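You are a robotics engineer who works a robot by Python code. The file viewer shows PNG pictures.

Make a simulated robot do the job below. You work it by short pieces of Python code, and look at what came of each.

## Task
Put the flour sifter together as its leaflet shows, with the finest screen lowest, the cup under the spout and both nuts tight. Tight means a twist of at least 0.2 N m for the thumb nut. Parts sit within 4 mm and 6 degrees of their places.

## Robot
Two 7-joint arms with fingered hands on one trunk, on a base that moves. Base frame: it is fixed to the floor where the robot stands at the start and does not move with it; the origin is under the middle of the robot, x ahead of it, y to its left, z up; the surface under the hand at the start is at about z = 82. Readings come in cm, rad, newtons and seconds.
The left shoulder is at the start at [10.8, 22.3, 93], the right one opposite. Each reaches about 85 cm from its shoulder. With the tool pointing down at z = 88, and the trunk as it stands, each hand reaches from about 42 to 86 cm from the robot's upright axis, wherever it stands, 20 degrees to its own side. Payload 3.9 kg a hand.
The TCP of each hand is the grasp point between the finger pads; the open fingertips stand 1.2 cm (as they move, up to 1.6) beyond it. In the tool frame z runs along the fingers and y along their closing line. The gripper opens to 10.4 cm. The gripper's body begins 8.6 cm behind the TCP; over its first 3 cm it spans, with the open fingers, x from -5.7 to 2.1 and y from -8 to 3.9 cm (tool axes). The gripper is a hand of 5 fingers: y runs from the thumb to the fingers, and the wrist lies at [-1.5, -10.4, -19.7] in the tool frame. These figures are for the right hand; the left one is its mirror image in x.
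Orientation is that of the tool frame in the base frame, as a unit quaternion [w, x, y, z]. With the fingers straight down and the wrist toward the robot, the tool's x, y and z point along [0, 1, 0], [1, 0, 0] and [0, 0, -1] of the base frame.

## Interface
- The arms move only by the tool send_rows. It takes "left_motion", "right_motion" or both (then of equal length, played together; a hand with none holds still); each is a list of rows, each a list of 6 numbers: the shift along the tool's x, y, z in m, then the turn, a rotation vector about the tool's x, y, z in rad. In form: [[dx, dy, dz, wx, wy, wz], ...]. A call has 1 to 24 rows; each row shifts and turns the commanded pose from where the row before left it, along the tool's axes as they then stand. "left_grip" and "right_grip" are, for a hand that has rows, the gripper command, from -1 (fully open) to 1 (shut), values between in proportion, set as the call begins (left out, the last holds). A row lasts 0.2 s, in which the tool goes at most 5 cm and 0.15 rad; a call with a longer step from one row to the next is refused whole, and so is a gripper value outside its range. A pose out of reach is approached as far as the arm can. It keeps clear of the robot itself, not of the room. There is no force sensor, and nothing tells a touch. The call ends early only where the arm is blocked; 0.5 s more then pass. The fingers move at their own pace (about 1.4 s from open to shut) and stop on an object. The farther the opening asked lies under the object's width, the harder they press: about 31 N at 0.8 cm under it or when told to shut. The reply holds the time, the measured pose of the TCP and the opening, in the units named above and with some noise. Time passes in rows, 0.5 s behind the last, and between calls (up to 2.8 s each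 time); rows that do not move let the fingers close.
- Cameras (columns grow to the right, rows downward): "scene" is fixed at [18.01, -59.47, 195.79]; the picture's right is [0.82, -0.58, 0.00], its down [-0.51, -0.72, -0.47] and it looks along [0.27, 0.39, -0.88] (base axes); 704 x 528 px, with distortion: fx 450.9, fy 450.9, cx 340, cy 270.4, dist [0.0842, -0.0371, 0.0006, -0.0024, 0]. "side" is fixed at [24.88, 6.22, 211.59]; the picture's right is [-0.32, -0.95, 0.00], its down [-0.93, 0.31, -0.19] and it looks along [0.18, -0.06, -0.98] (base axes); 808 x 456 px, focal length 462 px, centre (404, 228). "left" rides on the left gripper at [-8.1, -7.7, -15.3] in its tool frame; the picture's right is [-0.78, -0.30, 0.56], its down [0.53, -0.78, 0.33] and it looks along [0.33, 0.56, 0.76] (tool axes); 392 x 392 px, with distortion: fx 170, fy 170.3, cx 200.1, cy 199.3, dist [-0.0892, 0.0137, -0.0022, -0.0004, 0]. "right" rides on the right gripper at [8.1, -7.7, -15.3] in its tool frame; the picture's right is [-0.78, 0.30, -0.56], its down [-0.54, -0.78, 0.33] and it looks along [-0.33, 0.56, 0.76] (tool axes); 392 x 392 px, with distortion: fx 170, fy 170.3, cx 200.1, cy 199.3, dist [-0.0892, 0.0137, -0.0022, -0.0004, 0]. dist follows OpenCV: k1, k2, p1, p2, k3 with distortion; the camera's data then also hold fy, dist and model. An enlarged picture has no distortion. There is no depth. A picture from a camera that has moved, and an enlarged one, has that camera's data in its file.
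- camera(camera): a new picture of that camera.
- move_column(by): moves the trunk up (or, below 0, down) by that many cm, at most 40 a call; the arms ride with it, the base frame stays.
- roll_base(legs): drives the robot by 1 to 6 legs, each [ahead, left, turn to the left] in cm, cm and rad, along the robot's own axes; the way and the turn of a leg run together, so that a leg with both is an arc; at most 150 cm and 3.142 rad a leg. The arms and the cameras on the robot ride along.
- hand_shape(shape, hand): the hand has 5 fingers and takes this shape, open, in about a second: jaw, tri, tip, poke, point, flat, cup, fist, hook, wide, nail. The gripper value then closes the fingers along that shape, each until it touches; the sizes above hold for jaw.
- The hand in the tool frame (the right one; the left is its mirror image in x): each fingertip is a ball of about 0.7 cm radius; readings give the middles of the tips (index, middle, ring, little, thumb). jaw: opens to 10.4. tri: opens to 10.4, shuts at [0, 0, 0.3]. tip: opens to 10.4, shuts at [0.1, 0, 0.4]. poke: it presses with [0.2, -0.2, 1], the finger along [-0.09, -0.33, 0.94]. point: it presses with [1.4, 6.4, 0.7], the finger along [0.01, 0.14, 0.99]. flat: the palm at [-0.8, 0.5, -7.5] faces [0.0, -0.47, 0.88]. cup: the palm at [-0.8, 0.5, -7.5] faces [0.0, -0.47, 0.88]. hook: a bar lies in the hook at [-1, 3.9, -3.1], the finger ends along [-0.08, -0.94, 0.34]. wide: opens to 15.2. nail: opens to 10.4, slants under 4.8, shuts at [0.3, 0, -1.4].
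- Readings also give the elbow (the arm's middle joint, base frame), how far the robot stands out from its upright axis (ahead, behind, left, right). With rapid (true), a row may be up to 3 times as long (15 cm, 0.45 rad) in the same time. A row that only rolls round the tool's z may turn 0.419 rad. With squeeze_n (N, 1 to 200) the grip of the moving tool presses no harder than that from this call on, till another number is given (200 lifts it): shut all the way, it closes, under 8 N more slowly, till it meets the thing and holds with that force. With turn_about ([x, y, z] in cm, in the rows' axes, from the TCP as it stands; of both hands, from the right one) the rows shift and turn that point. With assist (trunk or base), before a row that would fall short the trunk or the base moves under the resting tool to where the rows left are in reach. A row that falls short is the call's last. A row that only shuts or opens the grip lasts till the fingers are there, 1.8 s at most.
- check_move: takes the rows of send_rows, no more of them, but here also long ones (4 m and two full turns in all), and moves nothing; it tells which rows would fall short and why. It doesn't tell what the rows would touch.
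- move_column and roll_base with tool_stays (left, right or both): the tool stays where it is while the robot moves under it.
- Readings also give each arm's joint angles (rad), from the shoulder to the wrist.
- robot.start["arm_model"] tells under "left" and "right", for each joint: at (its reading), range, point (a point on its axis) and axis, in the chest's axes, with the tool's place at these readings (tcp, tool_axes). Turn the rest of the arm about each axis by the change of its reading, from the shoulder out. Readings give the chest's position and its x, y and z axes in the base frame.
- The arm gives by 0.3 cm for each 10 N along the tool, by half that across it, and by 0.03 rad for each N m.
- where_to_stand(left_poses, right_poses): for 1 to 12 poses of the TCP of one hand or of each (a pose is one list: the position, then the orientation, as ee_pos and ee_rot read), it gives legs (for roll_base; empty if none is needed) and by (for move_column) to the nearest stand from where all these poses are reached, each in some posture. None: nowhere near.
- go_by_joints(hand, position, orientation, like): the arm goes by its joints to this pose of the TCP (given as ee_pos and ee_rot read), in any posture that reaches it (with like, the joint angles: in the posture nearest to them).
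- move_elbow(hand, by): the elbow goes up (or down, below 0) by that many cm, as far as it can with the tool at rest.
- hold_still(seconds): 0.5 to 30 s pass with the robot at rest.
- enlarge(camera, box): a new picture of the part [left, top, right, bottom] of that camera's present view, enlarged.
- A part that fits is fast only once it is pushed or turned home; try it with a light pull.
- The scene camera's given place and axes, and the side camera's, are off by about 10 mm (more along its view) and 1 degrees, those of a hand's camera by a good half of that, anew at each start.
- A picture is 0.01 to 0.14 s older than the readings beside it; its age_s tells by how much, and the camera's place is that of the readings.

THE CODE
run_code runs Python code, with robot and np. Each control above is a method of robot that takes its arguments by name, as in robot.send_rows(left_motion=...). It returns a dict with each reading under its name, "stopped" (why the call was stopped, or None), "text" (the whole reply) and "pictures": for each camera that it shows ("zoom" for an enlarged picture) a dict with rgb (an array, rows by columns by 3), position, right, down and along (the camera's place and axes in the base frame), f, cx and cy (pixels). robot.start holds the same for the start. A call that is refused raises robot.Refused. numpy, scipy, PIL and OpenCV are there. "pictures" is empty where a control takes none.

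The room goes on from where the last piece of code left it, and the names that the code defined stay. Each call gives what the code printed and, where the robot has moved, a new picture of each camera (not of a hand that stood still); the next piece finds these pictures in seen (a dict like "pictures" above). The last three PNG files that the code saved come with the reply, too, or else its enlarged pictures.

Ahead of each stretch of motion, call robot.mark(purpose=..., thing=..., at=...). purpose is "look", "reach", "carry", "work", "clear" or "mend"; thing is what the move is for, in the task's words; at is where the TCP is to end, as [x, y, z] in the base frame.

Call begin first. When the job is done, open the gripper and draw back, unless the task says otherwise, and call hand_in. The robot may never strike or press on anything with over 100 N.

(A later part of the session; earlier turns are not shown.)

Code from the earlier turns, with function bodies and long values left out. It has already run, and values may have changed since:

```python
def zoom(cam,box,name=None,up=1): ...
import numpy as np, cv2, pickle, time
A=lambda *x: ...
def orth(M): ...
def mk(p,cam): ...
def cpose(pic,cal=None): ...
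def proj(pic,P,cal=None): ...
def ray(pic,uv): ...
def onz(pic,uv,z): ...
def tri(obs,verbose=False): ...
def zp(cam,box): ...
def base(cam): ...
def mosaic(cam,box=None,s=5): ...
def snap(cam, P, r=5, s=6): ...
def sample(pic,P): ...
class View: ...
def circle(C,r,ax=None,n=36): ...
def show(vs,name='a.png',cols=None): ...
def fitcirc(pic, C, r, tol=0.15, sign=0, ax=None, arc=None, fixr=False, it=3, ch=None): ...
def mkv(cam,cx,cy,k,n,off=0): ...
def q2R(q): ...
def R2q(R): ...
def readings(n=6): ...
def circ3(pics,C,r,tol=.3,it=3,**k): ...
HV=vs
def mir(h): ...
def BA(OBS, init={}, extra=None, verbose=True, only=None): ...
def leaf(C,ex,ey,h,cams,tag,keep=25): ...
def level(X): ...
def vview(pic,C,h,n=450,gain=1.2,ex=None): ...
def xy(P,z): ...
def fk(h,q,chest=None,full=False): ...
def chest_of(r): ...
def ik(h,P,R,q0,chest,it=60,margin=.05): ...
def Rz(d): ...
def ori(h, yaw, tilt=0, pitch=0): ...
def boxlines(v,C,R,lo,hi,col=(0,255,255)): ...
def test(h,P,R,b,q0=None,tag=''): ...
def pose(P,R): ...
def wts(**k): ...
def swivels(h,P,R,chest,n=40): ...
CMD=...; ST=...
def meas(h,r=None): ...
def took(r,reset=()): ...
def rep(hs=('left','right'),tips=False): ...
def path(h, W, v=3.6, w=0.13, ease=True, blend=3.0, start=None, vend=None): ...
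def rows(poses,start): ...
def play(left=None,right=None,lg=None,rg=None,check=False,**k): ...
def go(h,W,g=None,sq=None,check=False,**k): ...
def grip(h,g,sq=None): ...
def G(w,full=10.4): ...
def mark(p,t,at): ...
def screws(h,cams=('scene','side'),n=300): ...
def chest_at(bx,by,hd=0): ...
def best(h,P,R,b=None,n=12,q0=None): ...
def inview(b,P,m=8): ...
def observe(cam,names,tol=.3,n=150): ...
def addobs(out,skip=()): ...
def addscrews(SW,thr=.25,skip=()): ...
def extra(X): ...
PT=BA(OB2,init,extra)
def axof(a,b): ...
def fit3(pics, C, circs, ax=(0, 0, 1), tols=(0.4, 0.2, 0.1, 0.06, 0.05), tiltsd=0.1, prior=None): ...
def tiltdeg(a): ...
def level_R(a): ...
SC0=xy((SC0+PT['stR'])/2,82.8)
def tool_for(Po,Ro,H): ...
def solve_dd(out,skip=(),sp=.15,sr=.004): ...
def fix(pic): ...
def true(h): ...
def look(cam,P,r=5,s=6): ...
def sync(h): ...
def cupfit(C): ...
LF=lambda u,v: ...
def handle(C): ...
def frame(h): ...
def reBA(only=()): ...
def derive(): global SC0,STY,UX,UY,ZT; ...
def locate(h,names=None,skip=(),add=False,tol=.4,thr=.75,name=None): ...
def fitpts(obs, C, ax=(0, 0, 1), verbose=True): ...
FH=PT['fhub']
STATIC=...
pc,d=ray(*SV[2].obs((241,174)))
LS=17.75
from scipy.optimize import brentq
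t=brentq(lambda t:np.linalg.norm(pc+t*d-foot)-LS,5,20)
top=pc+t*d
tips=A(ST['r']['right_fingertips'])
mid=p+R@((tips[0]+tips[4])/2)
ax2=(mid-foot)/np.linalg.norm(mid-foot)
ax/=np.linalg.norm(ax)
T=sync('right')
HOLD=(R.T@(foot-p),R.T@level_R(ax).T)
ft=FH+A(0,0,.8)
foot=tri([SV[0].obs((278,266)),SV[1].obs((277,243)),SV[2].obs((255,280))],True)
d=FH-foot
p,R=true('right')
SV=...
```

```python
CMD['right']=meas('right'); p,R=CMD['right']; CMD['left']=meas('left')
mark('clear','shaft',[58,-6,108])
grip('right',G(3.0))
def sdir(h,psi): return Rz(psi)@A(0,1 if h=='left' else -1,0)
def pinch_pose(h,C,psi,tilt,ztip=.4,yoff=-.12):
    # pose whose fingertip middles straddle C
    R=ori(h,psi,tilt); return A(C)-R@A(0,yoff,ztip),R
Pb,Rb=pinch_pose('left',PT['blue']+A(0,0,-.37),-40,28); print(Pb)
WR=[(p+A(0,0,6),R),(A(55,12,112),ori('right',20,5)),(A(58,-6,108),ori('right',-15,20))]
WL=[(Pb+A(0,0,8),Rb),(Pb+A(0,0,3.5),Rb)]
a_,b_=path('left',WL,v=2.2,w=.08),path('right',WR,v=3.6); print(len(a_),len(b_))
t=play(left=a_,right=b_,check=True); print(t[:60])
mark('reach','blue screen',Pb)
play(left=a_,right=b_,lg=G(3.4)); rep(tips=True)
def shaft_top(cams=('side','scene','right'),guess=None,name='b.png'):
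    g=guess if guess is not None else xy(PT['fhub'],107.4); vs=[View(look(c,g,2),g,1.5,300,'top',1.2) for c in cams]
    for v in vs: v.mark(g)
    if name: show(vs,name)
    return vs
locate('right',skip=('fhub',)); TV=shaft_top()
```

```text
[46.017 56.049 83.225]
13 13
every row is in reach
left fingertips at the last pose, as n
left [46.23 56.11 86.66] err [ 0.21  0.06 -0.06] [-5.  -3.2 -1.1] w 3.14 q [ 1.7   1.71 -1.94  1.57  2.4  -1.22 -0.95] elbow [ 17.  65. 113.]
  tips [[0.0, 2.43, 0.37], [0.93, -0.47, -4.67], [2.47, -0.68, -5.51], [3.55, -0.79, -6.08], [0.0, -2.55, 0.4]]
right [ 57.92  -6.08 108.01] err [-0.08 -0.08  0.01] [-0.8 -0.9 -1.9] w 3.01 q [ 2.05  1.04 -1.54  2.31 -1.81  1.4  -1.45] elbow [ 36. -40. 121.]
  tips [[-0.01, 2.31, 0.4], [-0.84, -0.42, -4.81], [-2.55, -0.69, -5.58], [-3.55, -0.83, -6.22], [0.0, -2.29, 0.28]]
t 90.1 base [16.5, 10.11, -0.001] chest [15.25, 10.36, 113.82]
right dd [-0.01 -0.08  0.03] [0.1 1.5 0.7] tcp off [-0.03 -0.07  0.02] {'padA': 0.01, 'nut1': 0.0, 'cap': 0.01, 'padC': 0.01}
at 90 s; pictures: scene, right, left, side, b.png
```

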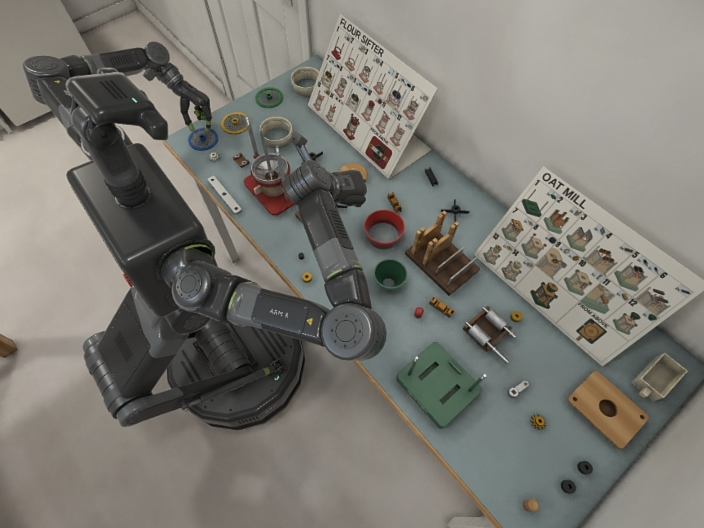

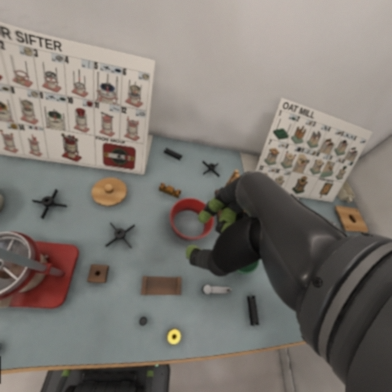

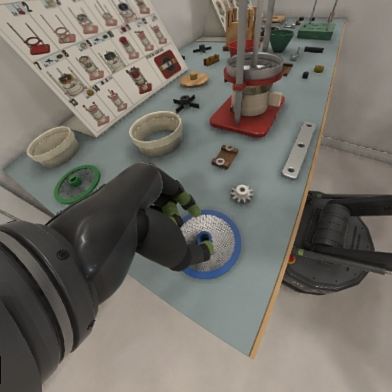

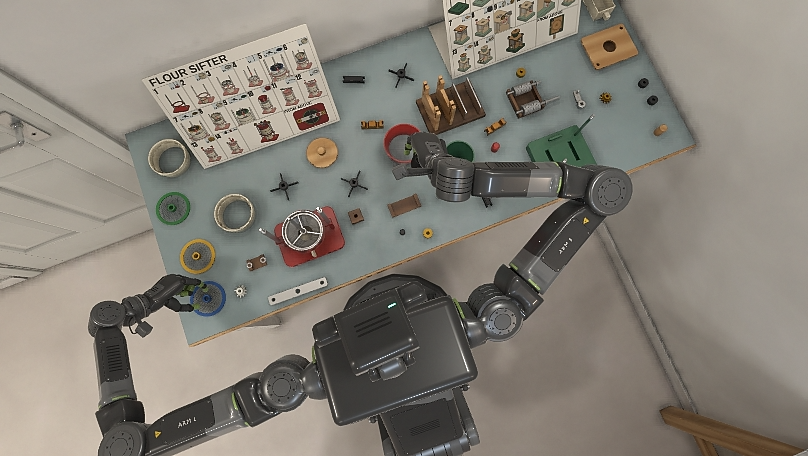

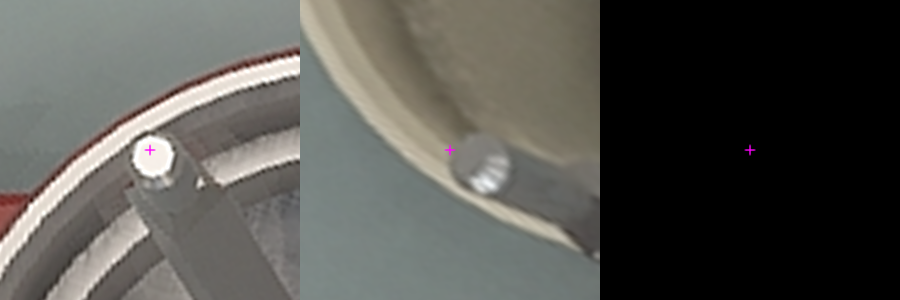

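```python
TOP=tri([TV[0].obs((153,155)),TV[1].obs((176,156))],True)
g=locate('left',names=['blue','blueR','washL','washR','barL','barM','ring1','green','greenR','padA','ring2'],add=True,name='b.png')
T=sync('left')
go('left',[T(Pb,Rb)],v=1.3); rep(['left'],True)
g=locate('left',names=['blue','blueR','washL','washR','barL','barM','ring1','green','greenR','padA','ring2']); print(true('left')[0],Pb)
show([View(look(c,PT['blue'],4),PT['blue'],3.5,500,'cam',1.2) for c in('left','scene','side')],'a.png')
```

```text
tri [ 53.615  24.358 107.108] miss [0.012 0.012]
left dd [ 0.01  0.12 -0.03] [-1.7 -1.6  2.2] tcp off [ 0.05  0.1  -0.01] {'washL': 0.01, 'washR': 0.02, 'barL': 0.0, 'barM': 0.0, 'ring1': 0.03, 'green': 0.01, 'greenR': 0.01}
left [45.96 55.99 83.56] err [-0.01  0.04  0.33] [0.7 1.3 5.2] w 3.3 q [ 1.65  1.67 -2.    1.55  2.45 -1.15 -1.03] elbow [ 18.  65. 113.]
  tips [[-0.03, 2.36, 0.42], [0.93, -0.47, -4.67], [2.47, -0.68, -5.51], [3.55, -0.79, -6.08], [-0.04, -2.54, 0.27]]
t 91.6 base [16.49, 10.11, -0.001] chest [15.2, 10.04, 113.79]
left dd [-0.1   0.06 -0.01] [-1.1  0.2  3.1] tcp off [-0.09  0.06 -0.01] {'blue': 0.04, 'washL': 0.01, 'washR': 0.01, 'barL': 0.01, 'barM': 0.0, 'ring1': 0.03, 'green': 0.01, 'greenR': 0.01}
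[45.873 56.046 83.552] [46.017 56.049 83.225]
at 92 s; pictures: scene, left, side, b.png, a.png
```

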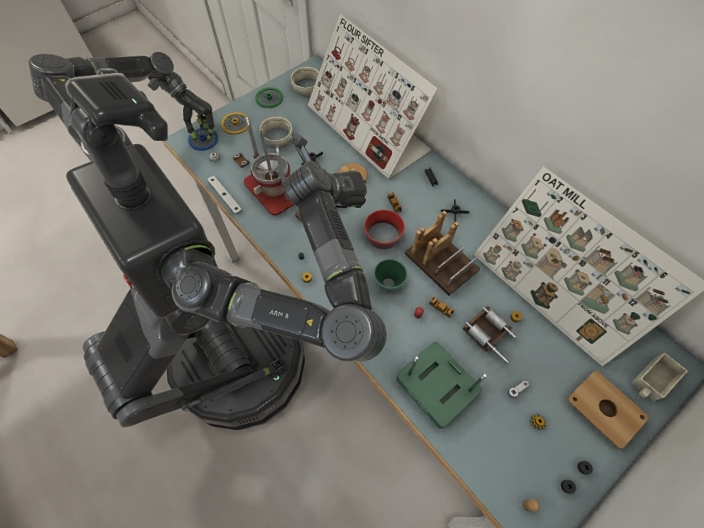

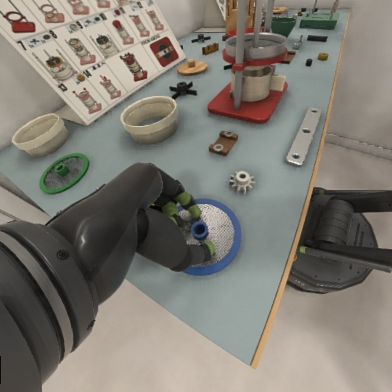

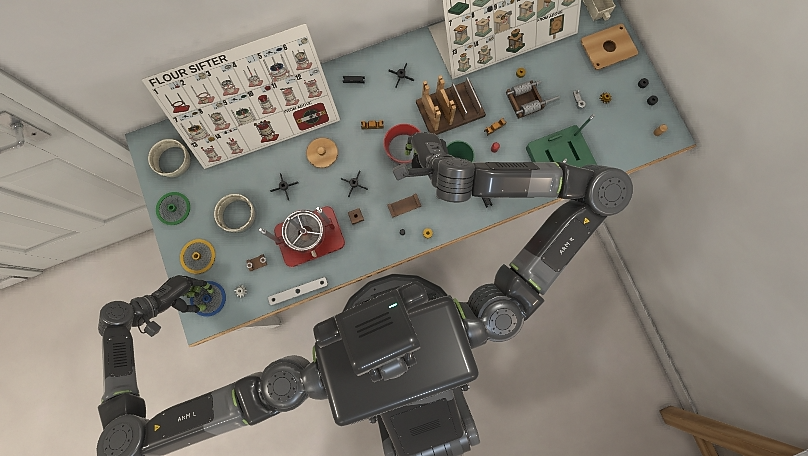

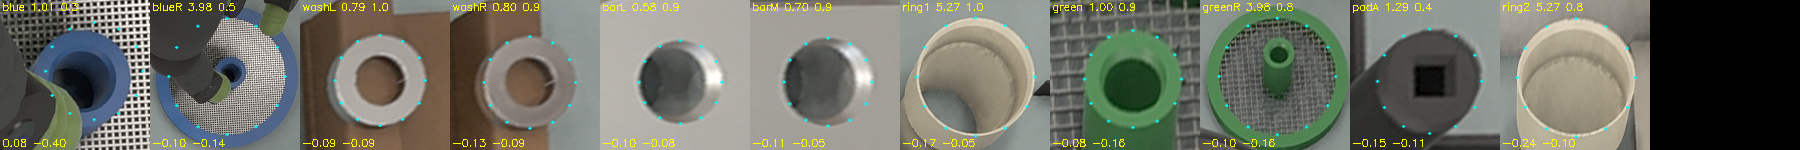

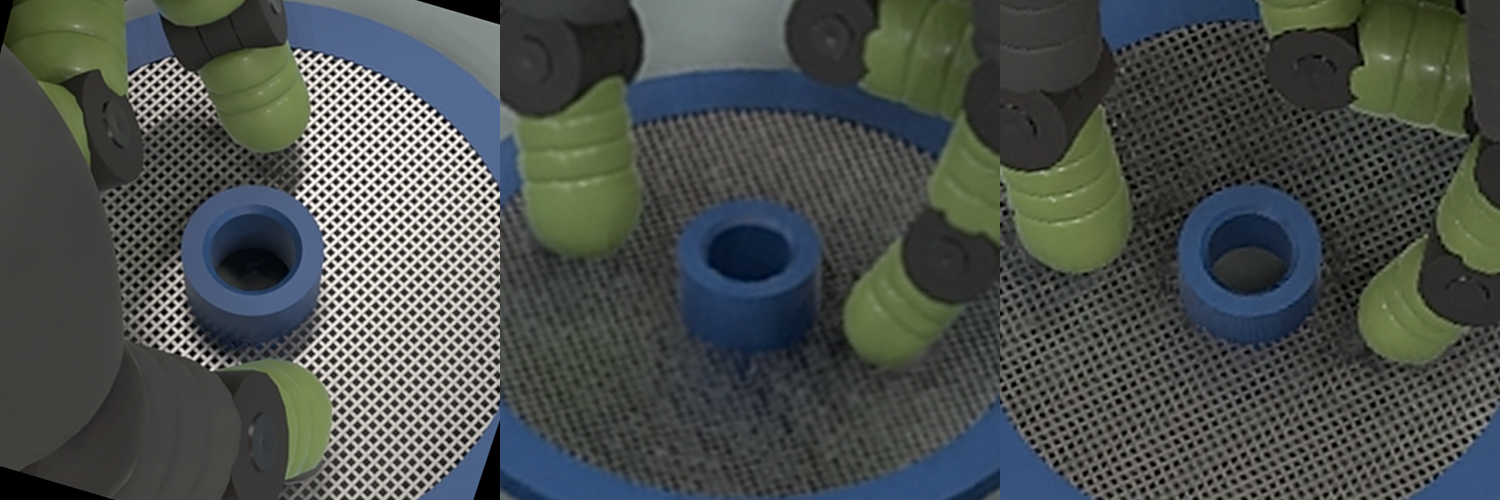

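```python
V=[View(look(c,PT['blue'],4),PT['blue'],3.5,500,'cam',1.2) for c in('left','scene','side')]
th=tri([V[1].obs((80,199)),V[2].obs((72,213)),V[0].obs((270,420))],True)
ix=tri([V[1].obs((396,317)),V[2].obs((412,312)),V[0].obs((262,103))],True)
p,R=true('left'); print(R.T@(th-p),R.T@(ix-p),PT['blue'],PT['blueR'])
```

```text
tri [43.717 57.441 83.349] miss [0.026 0.001 0.026]
tri [47.504 54.257 83.171] miss [0.015 0.021 0.006]
[-0.167 -2.55   0.327] [-0.121  2.398  0.488] [45.804 55.982 83.241] [45.809 55.979 82.237]
at 92 s; pictures: 1255_zoom.png, 1256_zoom.png, 1257_zoom.png
```

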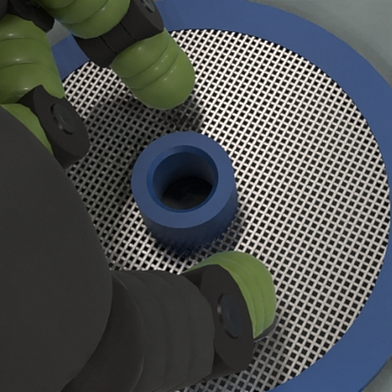

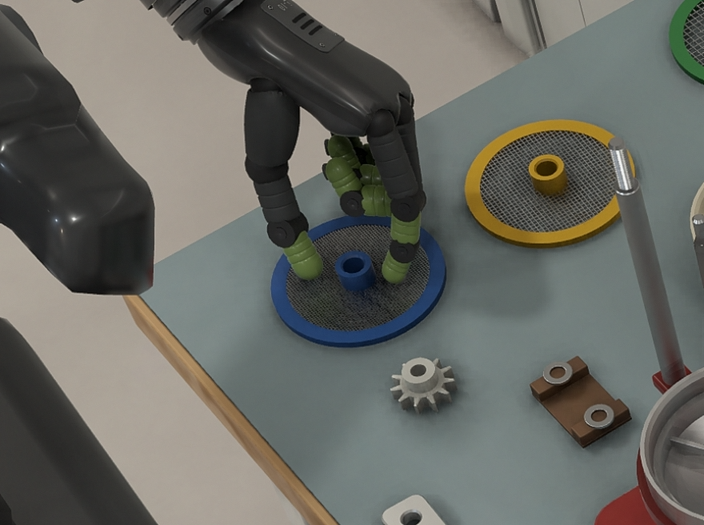

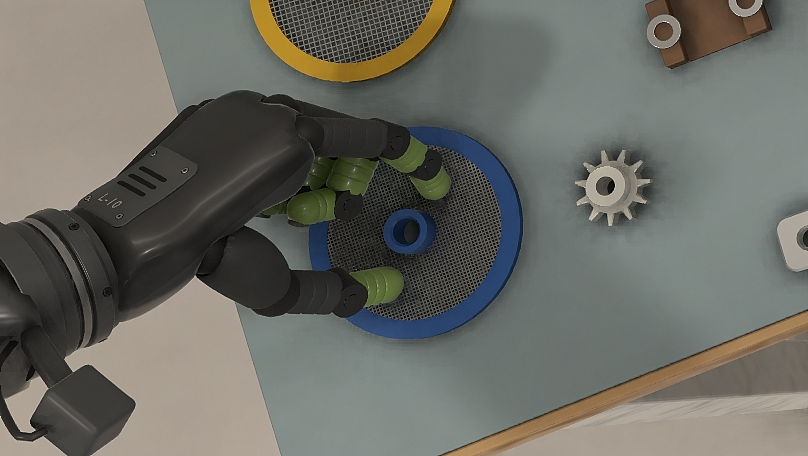

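```python
CMD['left']=meas('left'); p,R=CMD['left']; s=sdir('left',-40)
d=s*((PT['blue']-(th+ix)/2)@s)
go('left',[(p+d+A(0,0,-.36),None)],v=.3)
grip('left',1,sq=8); rep(['left'],True)
STATIC.remove('blue')
mark('carry','blue screen',xy(SC0,92.9))
p,R=CMD['left']; go('left',[(p+A(0,0,5),None)],v=1.8); rep(['left'],True)
SCR=[(0,1.0),(0,.7),(-1.0,4.0),(-1.0,4.87,'far')]
def held(h,circs,C0,a0=(0,0,1),cams=('scene','side'),r=5.5,name='a.png',tols=(.3,.2,.12,.08,.05),s=4,**k):
    pcs=[look(c,C0,r,s if c in('left','right') else 6) for c in (h,)+tuple(cams)]
    C,a,q=fit3(pcs,C0,circs,a0,tols=tols,**k); p,R=true(h)
    print('held',C,tiltdeg(a),q,'in tool',R.T@(C-p))
    vs=[View(x,C,r,450,'cam',1.2) for x in pcs]
    for v in vs:
        for cc in circs: v.circ(C+cc[0]*a,cc[1],ax=a,dots=12 if cc[1]<2 else 36)
    if name: show(vs,name)
    globals()['HV']=vs
    return C,a
locate('left'); p,R=true('left')
C,a=held('left',SCR,p+R@A(-.13,-.25,.4)+A(0,0,.3))
```

```text
left [46.28 56.01 83.51] err [ 0.17 -0.15  0.31] [-2.3 -5.4 -0.5] w 2.68 q [ 1.65  1.66 -2.01  1.53  2.46 -1.15 -1.04] elbow [ 18.  65. 113.]
  tips [[-0.01, 1.42, 0.14], [0.81, -0.38, -5.29], [2.46, -0.63, -6.09], [3.67, -0.77, -6.72], [-0.34, -1.77, 0.18]]
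t 93.7 base [16.49, 10.11, -0.001] chest [15.25, 10.11, 113.8]
left [45.98 56.02 88.02] err [-0.13 -0.14 -0.18] [-0.4 -0.2 -1.8] w 2.14 q [ 1.68  1.72 -1.88  1.59  2.38 -1.25 -0.91] elbow [ 16.  65. 113.]
  tips [[-0.12, 1.53, 0.23], [0.81, -0.34, -5.59], [2.47, -0.64, -6.28], [3.57, -0.67, -6.86], [-0.09, -1.53, 0.23]]
t 95.1 base [16.49, 10.1, -0.001] chest [15.37, 10.29, 113.74]
left dd [-0.11  0.18  0.03] [-3.1 -0.3  1.3] tcp off [-0.1   0.13  0.05] {'green': 0.02, 'barL': 0.0, 'barM': 0.01, 'barR': 0.0, 'ring1': 0.03, 'washL': 0.01, 'washR': 0.01}
held [45.743 55.934 87.866] [-2.76 -2.47] [0.57, 0.59, 0.41, 0.26, 0.46, 0.4, 0.46, 0.12, 0.31, 0.26, 0.44, 0.2] in tool [-0.13   0.032  0.3  ]
at 95 s; pictures: scene, left, side, a.png
```

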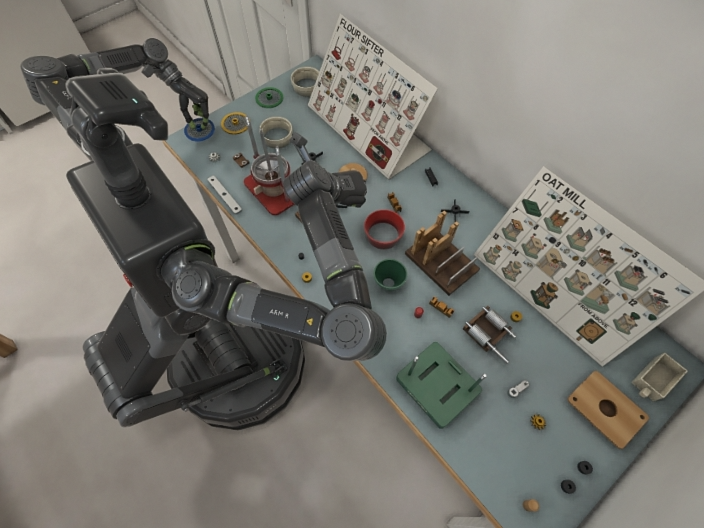

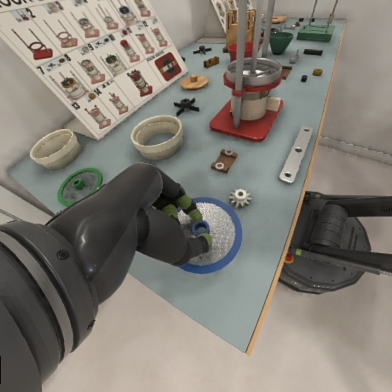

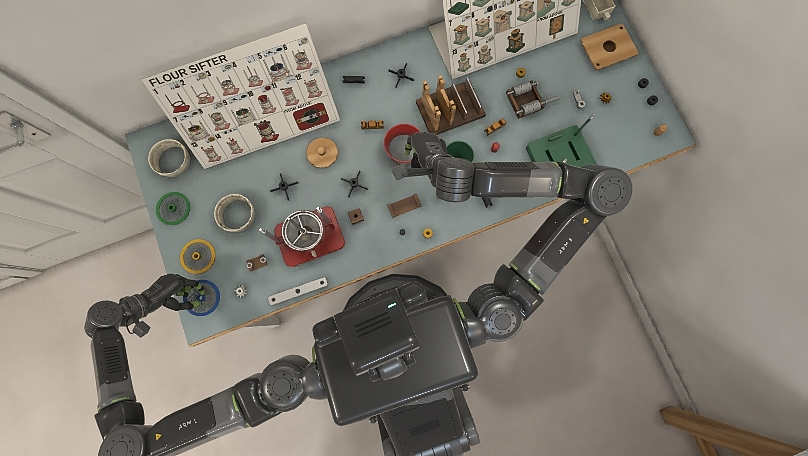

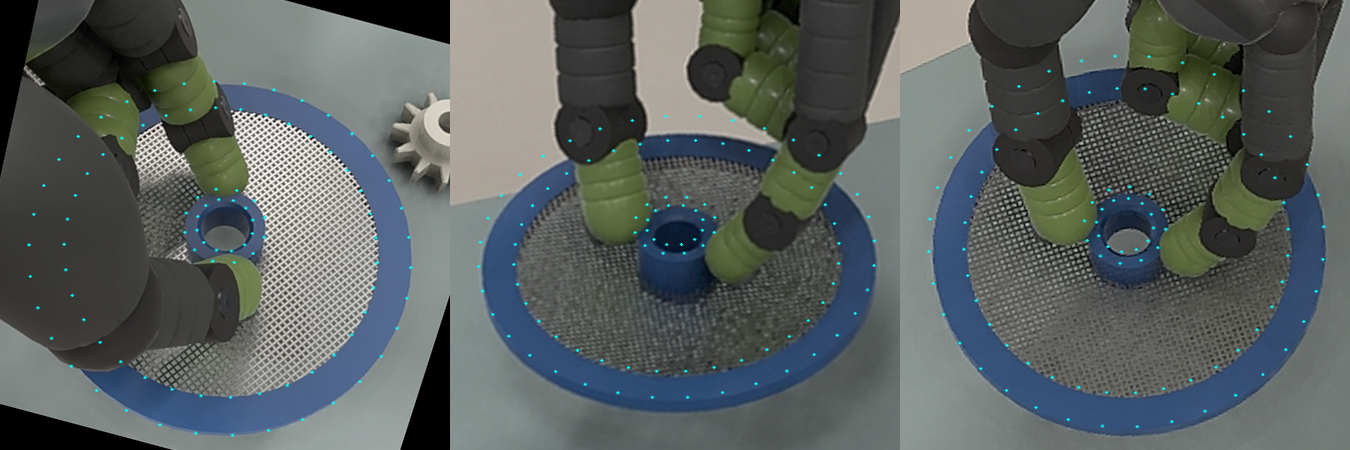

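```python
C0=tri([HV[0].obs((226,228)),HV[1].obs((228,234)),HV[2].obs((229,231))],True)
C,a=held('left',SCR,C0,tols=(.15,.12,.08,.05))
p,R=true('left')
for t in A(ST['r']['left_fingertips'])[[0,4]]:
    w=p+R@(t+A(-.1,0,.06))-C; print('tip height',round(w@a,2),'radius',round(np.linalg.norm(w-a*(w@a)),2))
```

```text
tri [45.797 55.876 87.585] miss [0.035 0.02  0.026]
held [45.801 55.887 87.591] [-1.35  0.24] [0.67, 0.82, 0.4, 0.33, 0.74, 0.6, 0.67, 0.42, 0.56, 0.22, 0.62, 0.3] in tool [0.002 0.107 0.542]
tip height 0.3 radius 1.43
tip height 0.35 radius 1.63
at 95 s; pictures: a.png
```

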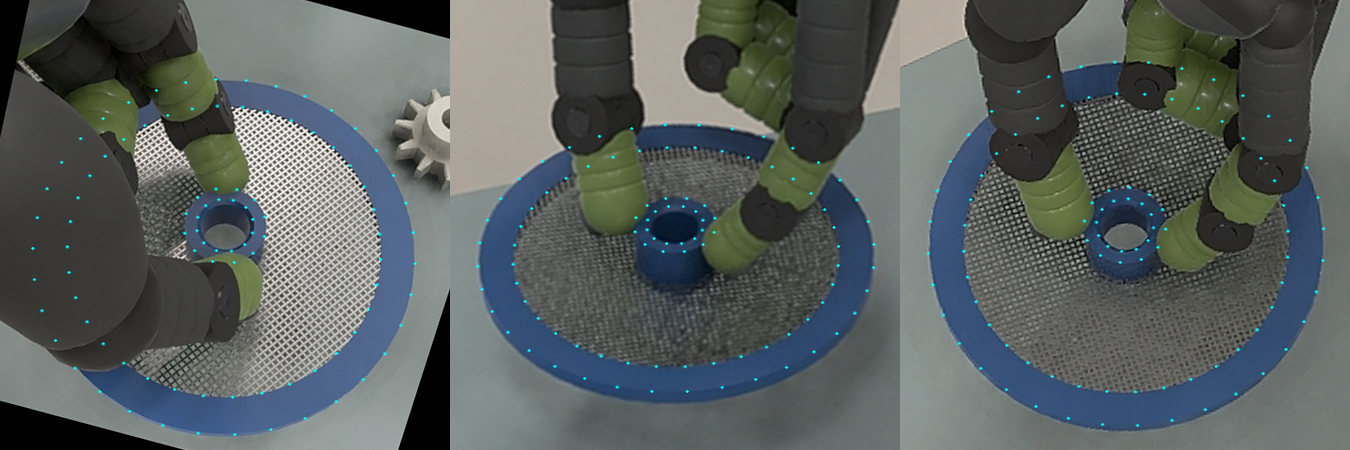

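```python
H0=R.T@(C-p); A0=R.T@a
CMD['left']=meas('left')
go('left',[(A(46.5,53,92),ori('left',-58,28))],v=2.2,w=.1); rep(['left'],True)
locate('left'); p,R=true('left')
C,a=held('left',SCR,p+R@H0,R@A0,tols=(.2,.15,.12,.08,.05)); print(H0,A0,R.T@a)
```

```text
left [46.69 53.07 91.82] err [ 0.19  0.07 -0.18] [ 0.5 -3.1  1.2] w 2.23 q [ 1.71  1.61 -1.79  1.6   2.36 -1.47 -0.96] elbow [ 20.  65. 114.]
  tips [[-0.12, 1.53, 0.23], [0.78, -0.33, -5.49], [2.51, -0.6, -6.19], [3.67, -0.72, -6.75], [-0.31, -1.57, 0.19]]
t 96.6 base [16.49, 10.11, -0.001] chest [15.39, 10.28, 113.74]
left dd [-0.05  0.02  0.07] [-2.2  1.3  2.9] tcp off [-0.06 -0.01  0.08] {'padA': 0.02, 'barL': 0.01, 'barM': 0.01, 'barR': 0.01, 'washL': 0.01, 'washR': 0.01}
held [46.308 52.923 91.457] [ 0.24 -1.32] [0.57, 0.56, 0.46, 0.37, 0.77, 0.58, 0.61, 0.41, 0.56, 0.11, 0.64, 0.27] in tool [-0.102 -0.058  0.553]
[0.002 0.107 0.542] [-0.482 -0.022 -0.876] [-0.476  0.024 -0.879]
at 97 s; pictures: scene, left, side, a.png
```

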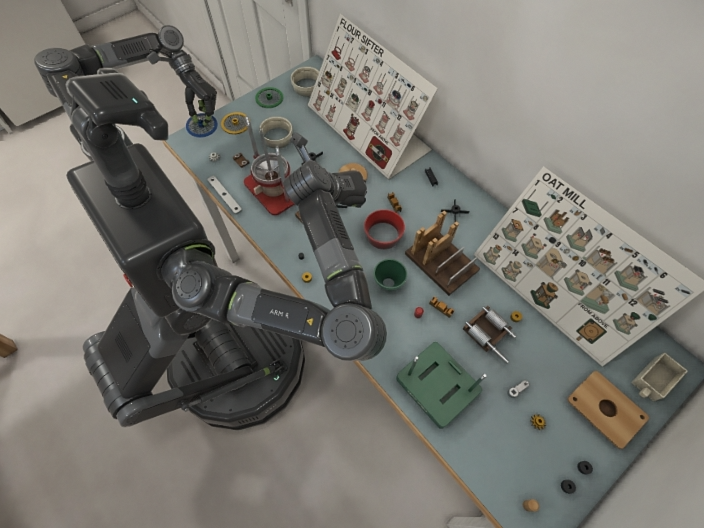

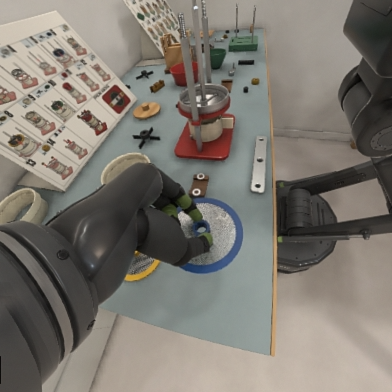

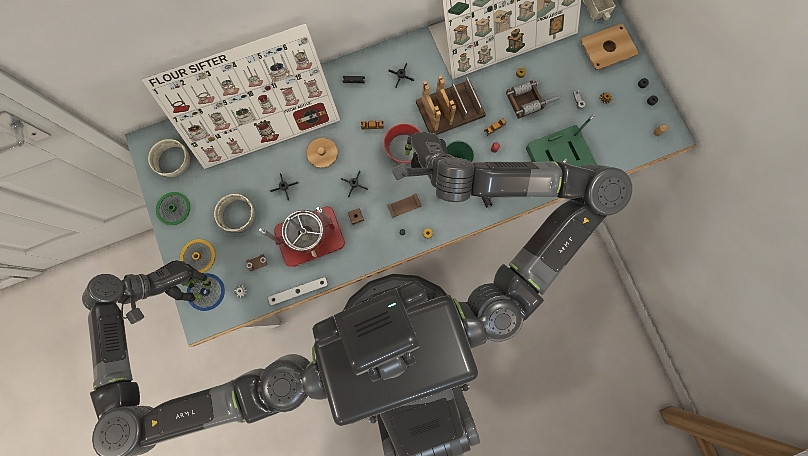

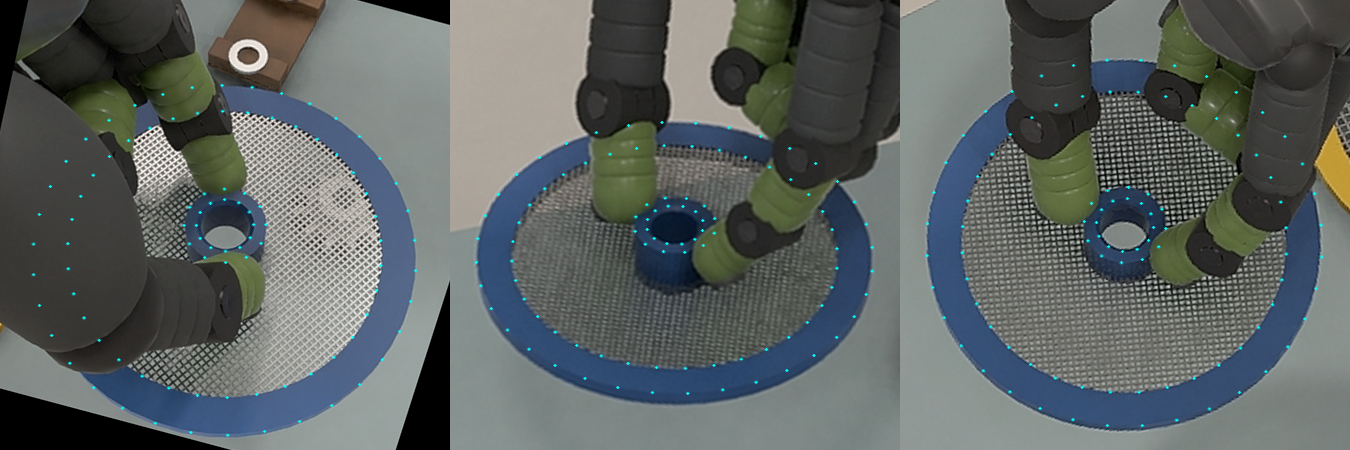

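```python
p,R=true('left'); H0=R.T@(C-p); A0=R.T@a; T=sync('left')
def aim(H0,A0,R,Pobj):
    # tool pose near R that makes the held axis upright and puts the held point at Pobj
    R2=level_R(R@A0)@R; return A(Pobj)-R2@H0,R2
PSI=-87
Pe,Re=aim(H0,A0,ori('left',PSI,28),TOP+A(0,0,1.4+.6))
W=[T(A(48,46,109),ori('left',-72,28)),T(Pe+A(-1,8,1.2),Re),T(Pe+A(0,1,.6),Re),T(Pe,Re)]
t=go('left',W,v=3.2,check=True); print(t[:50])
if t.startswith('every'):
    go('left',W,v=3.2,blend=2); rep(['left'],True)
    locate('left',skip=('fhub',)); p,R=true('left')
    C,a=held('left',SCR,p+R@H0,R@A0,tols=(.2,.15,.12,.08,.05)); print(TOP,'bottom',C-1.4*a-TOP)
```

```text
every row is in reach
left fingertips at the last 
left [ 53.77  24.28 109.35] err [-0.26 -0.06 -0.12] [ 2.5  6.8 -3.5] w 2.03 q [ 2.01  0.83 -1.69  1.61  2.6  -1.47 -0.56] elbow [ 41.  55. 121.]
  tips [[0.03, 1.49, 0.33], [0.78, -0.33, -5.49], [2.51, -0.6, -6.19], [3.72, -0.67, -6.75], [-0.19, -1.58, 0.13]]
t 100.7 base [16.49, 10.11, -0.001] chest [15.6, 10.08, 113.46]
left dd [-0.03  0.    0.05] [-2.2  2.1 -0.3] tcp off [-0.07 -0.03  0.07] {'barL': 0.01, 'barM': 0.0, 'barR': 0.0, 'washL': 0.01, 'washR': 0.01, 'nut1': 0.02, 'padC': 0.0}
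held [ 53.578  24.278 109.057] [-0.26  1.61] [0.64, 0.56, 0.41, 0.36, 0.57, 0.81, 0.63, 0.27, 0.53, 0.54, 0.47, 0.32] in tool [ 0.065 -0.045  0.373]
[ 53.615  24.358 107.108] bottom [-0.031 -0.119  0.55 ]
at 101 s; pictures: scene, left, side, a.png
```

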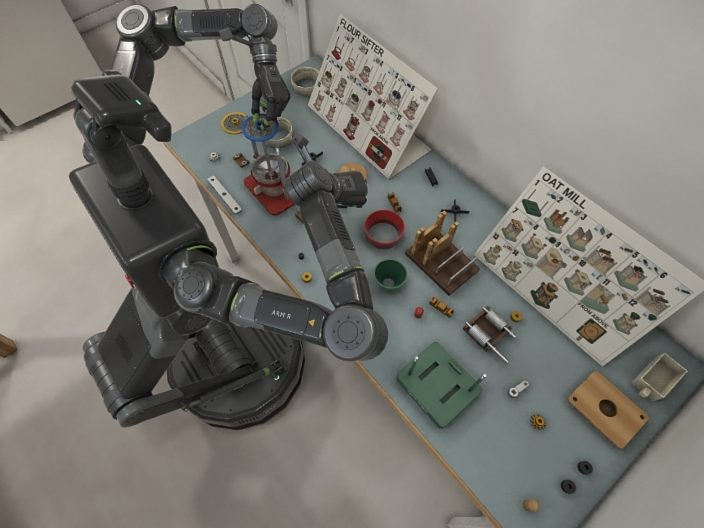

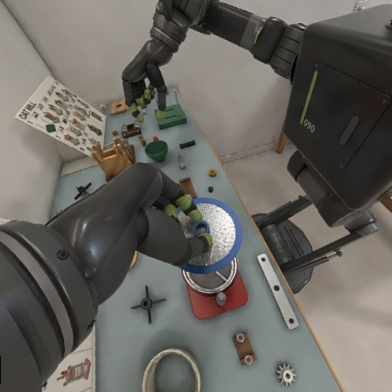

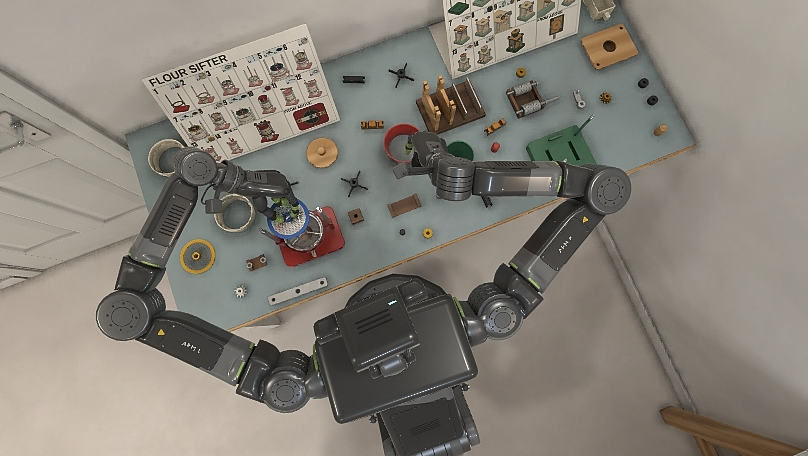

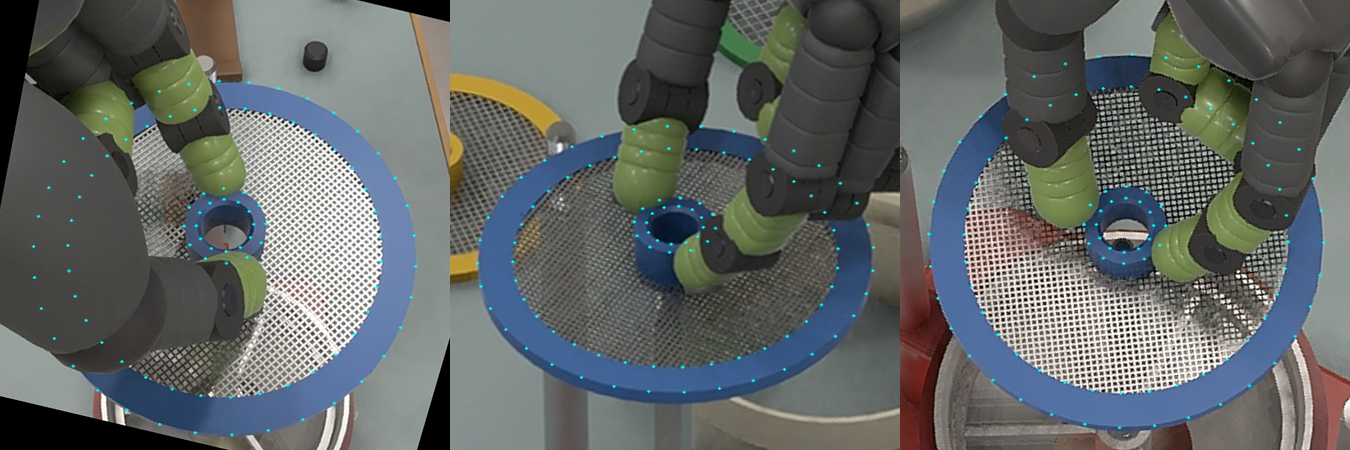

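```python
p,R=true('left'); H0=R.T@(C-p); A0=R.T@a; T=sync('left')
W=[T(*aim(H0,A0,R,TOP+A(0,0,1.6))),T(*aim(H0,A0,R,TOP+A(0,0,-2.0)))]
go('left',W,v=.6,blend=.2); rep(['left'],True)
locate('left',skip=('fhub',)); p,R=true('left')
C,a=held('left',SCR,p+R@H0,R@A0,tols=(.2,.15,.12,.08,.05)); print(H0)
```

```text
left [ 53.85  24.26 105.43] err [ 0.04 -0.09  0.03] [ 1.  -1.9  0.7] w 2.03 q [ 1.94  0.84 -1.71  1.65  2.53 -1.43 -0.58] elbow [ 42.  56. 120.]
  tips [[0.03, 1.49, 0.33], [0.78, -0.33, -5.49], [2.51, -0.6, -6.19], [3.72, -0.67, -6.75], [-0.19, -1.58, 0.13]]
t 102.7 base [16.49, 10.11, -0.001] chest [15.61, 10.07, 113.46]
left dd [0.01 0.01 0.09] [-2.   1.8  0.8] tcp off [-0.02 -0.03  0.11] {'postL': 0.01, 'postR': 0.01, 'padA': 0.01, 'barL': 0.01, 'barM': 0.0, 'barR': 0.01, 'washL': 0.01, 'washR': 0.0, 'nut1': 0.03, 'padC': 0.01}
held [ 53.629  24.293 105.054] [-0.09 -0.11] [0.48, 0.68, 0.41, 0.42, 0.59, 0.66, 0.67, 0.34, 0.6, 0.76, 0.44, 0.31] in tool [ 0.057 -0.065  0.519]
[ 0.065 -0.045  0.373]
at 103 s; pictures: scene, left, side, a.png
```

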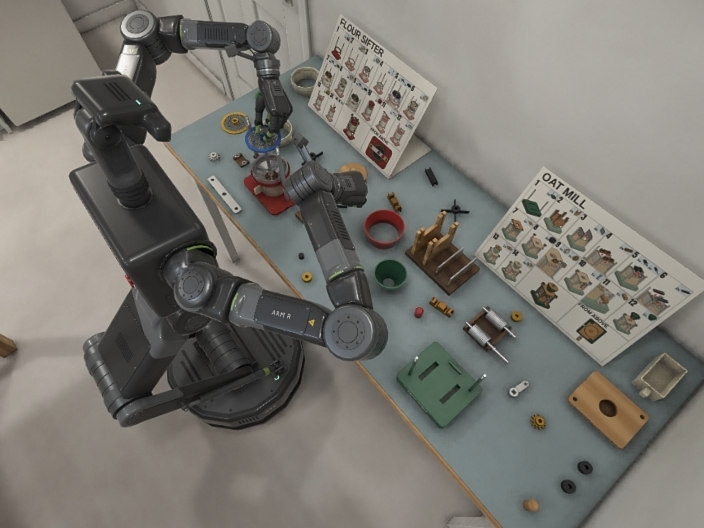

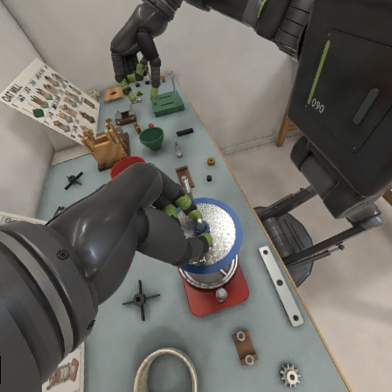

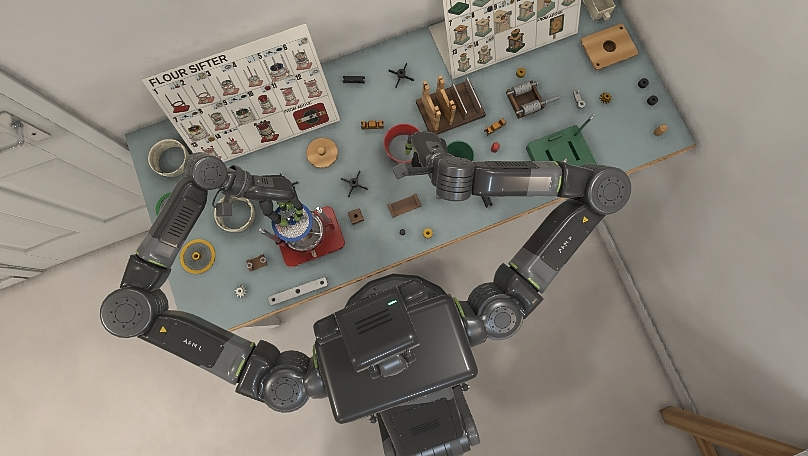

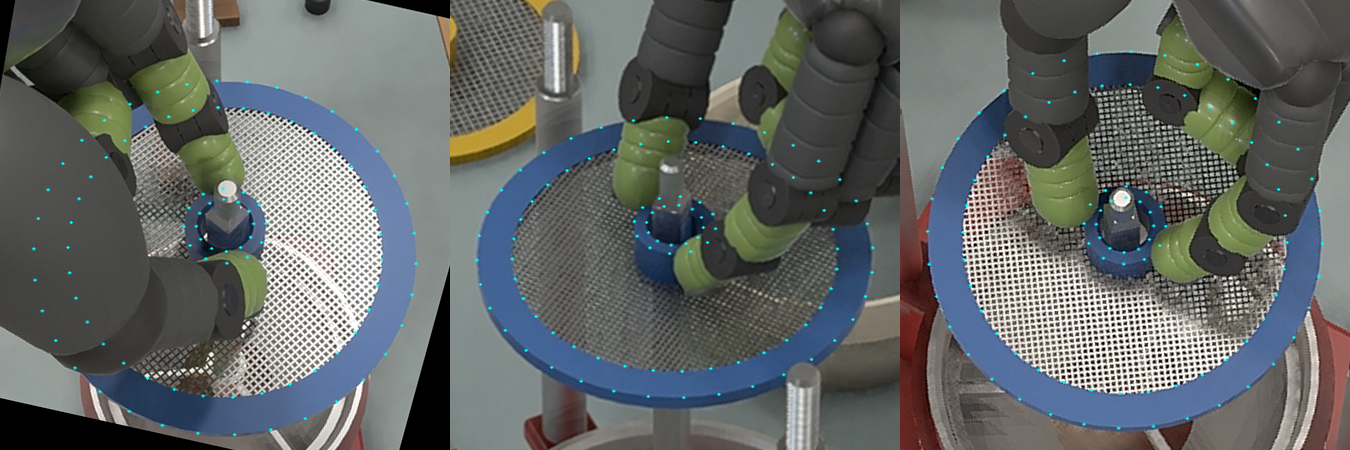

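```python
p,R=true('left'); H0=R.T@(C-p); A0=R.T@a; T=sync('left'); FH=PT['fhub']
go('left',[T(*aim(H0,A0,R,xy(FH,94.6)))],v=1.8); rep(['left'],True)
locate('left',skip=('fhub',)); p,R=true('left')
C,a=held('left',SCR,p+R@H0,R@A0,tols=(.2,.15,.12,.08,.05)); print(FH)
show([View(look(c,xy(FH,100),10,5 if c!='left' else 3),xy(FH,100),11,600,'cam',1.3) for c in('scene','side')],'b.png')
```

```text
left [53.62 24.41 95.11] err [-0.17  0.1   0.13] [ 2.  -1.6  0. ] w 2.03 q [ 1.79  0.86 -1.81  1.7   2.44 -1.26 -0.71] elbow [ 42.  56. 116.]
  tips [[0.03, 1.49, 0.33], [0.78, -0.33, -5.49], [2.51, -0.6, -6.19], [3.72, -0.67, -6.75], [-0.19, -1.58, 0.13]]
t 104.8 base [16.49, 10.11, -0.001] chest [15.72, 10.06, 113.41]
left dd [ 0.07 -0.09 -0.02] [ 0.2  5.6 -0.2] tcp off [-0.03 -0.09 -0.02] {'postL': 0.0, 'barL': 0.01, 'barM': 0.0, 'barR': 0.0, 'washL': 0.01, 'washR': 0.0}
held [53.503 24.377 94.69 ] [-0.81 -0.08] [0.5, 0.56, 0.36, 0.34, 0.53, 0.58, 0.6, 0.29, 0.6, 0.76, 0.38, 0.18] in tool [ 0.121 -0.056  0.391]
[53.572 24.338 91.448]
at 105 s; pictures: scene, left, side, a.png, b.png
```

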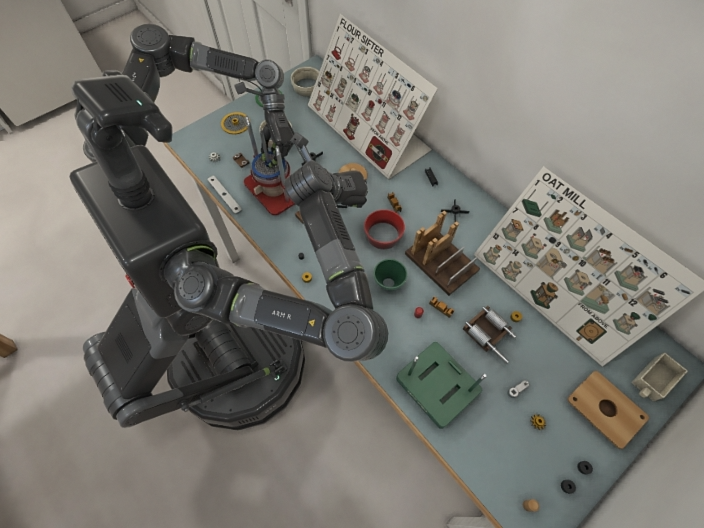

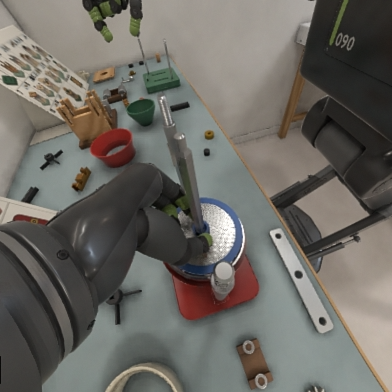

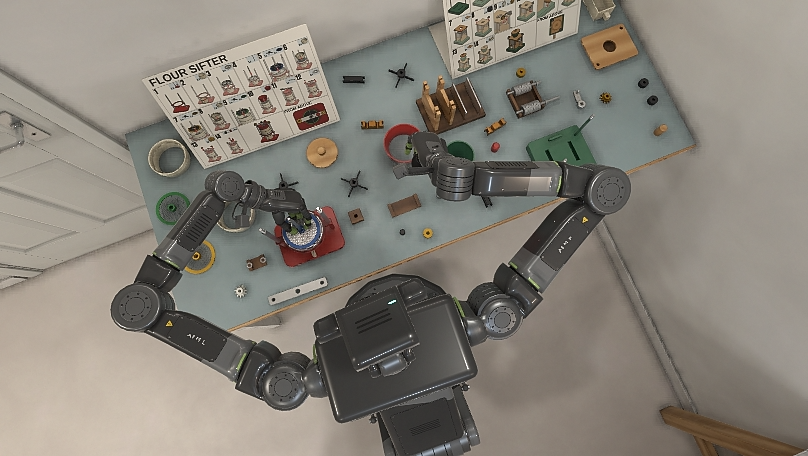

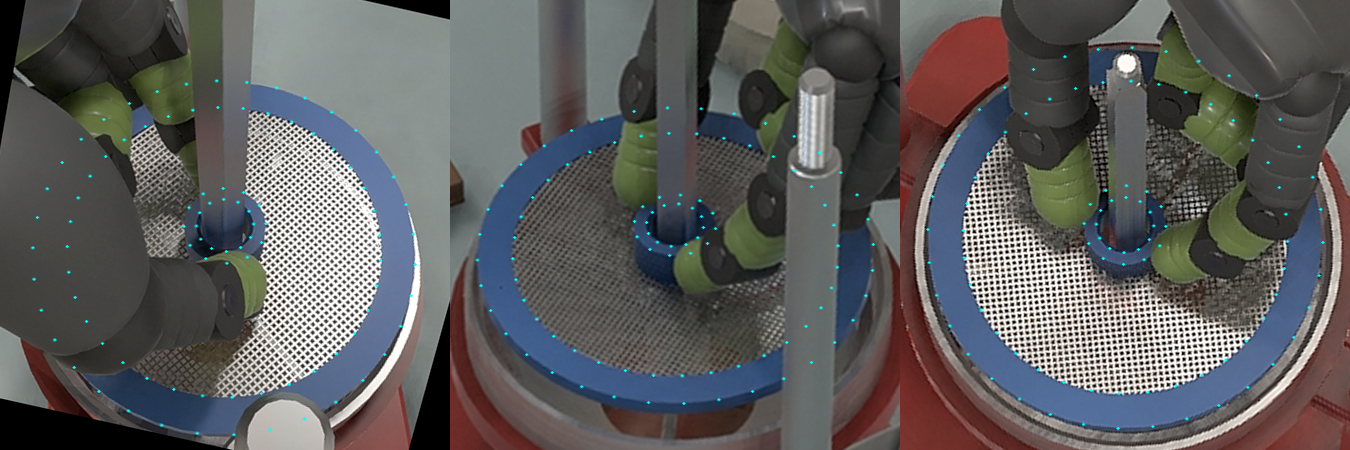

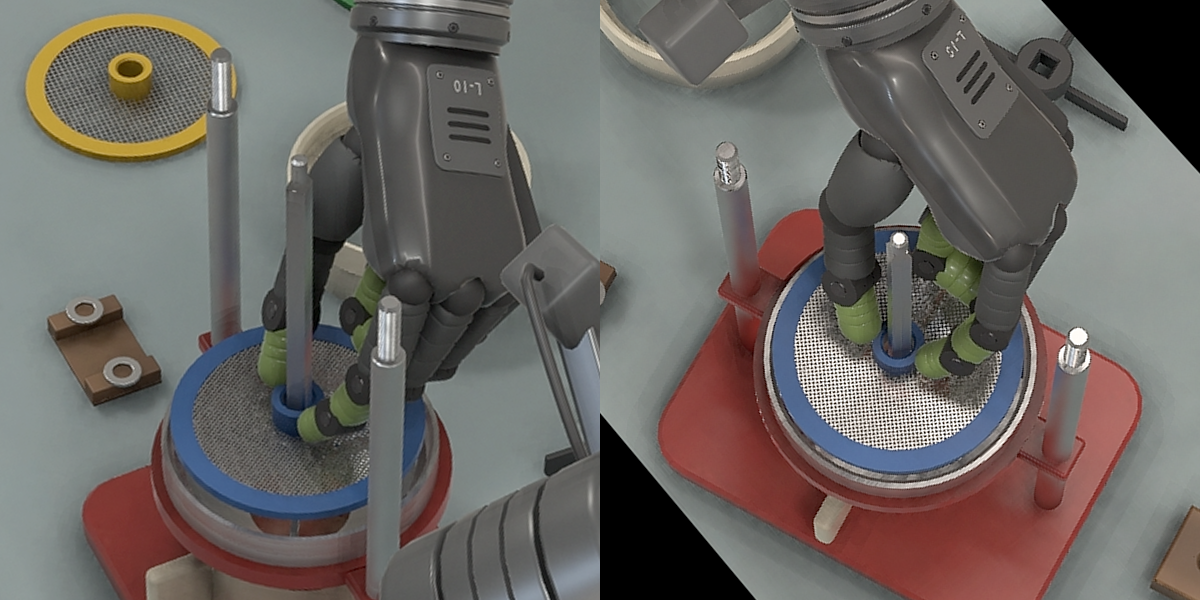

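```python
CMD['left']=meas('left'); p,R=CMD['left']
go('left',[(p+A(.06,-.02,-1.85),None)],v=.7); rep(['left'],True)
locate('left',skip=('fhub',)); p,R=true('left')
C,a=held('left',SCR,xy(FH,92.9),tols=(.2,.15,.12,.08,.05)); print(FH)
```

```text
left [53.79 24.55 93.15] err [ 0.11  0.16 -0.11] [-0.  0. -0.] w 2.04 q [ 1.75  0.85 -1.81  1.69  2.42 -1.24 -0.73] elbow [ 42.  56. 115.]
  tips [[0.03, 1.49, 0.33], [0.78, -0.33, -5.49], [2.51, -0.6, -6.19], [3.72, -0.67, -6.75], [-0.19, -1.58, 0.13]]
t 105.9 base [16.49, 10.11, -0.001] chest [15.73, 10.05, 113.41]
left dd [ 0.02 -0.05  0.1 ] [-0.9  1.7 -0.4] tcp off [-0.01 -0.07  0.1 ] {'postL': 0.0, 'barL': 0.0, 'barM': 0.0, 'barR': 0.01, 'washR': 0.01, 'hopper': 0.0}
held [53.573 24.314 92.879] [-0.61  0.44] [0.5, 0.58, 0.27, 0.29, 0.62, 0.71, 0.57, 0.26, 0.59, 0.78, 0.46, 0.21] in tool [-0.003  0.161  0.429]
[53.572 24.338 91.448]
at 106 s; pictures: scene, left, side, a.png
```

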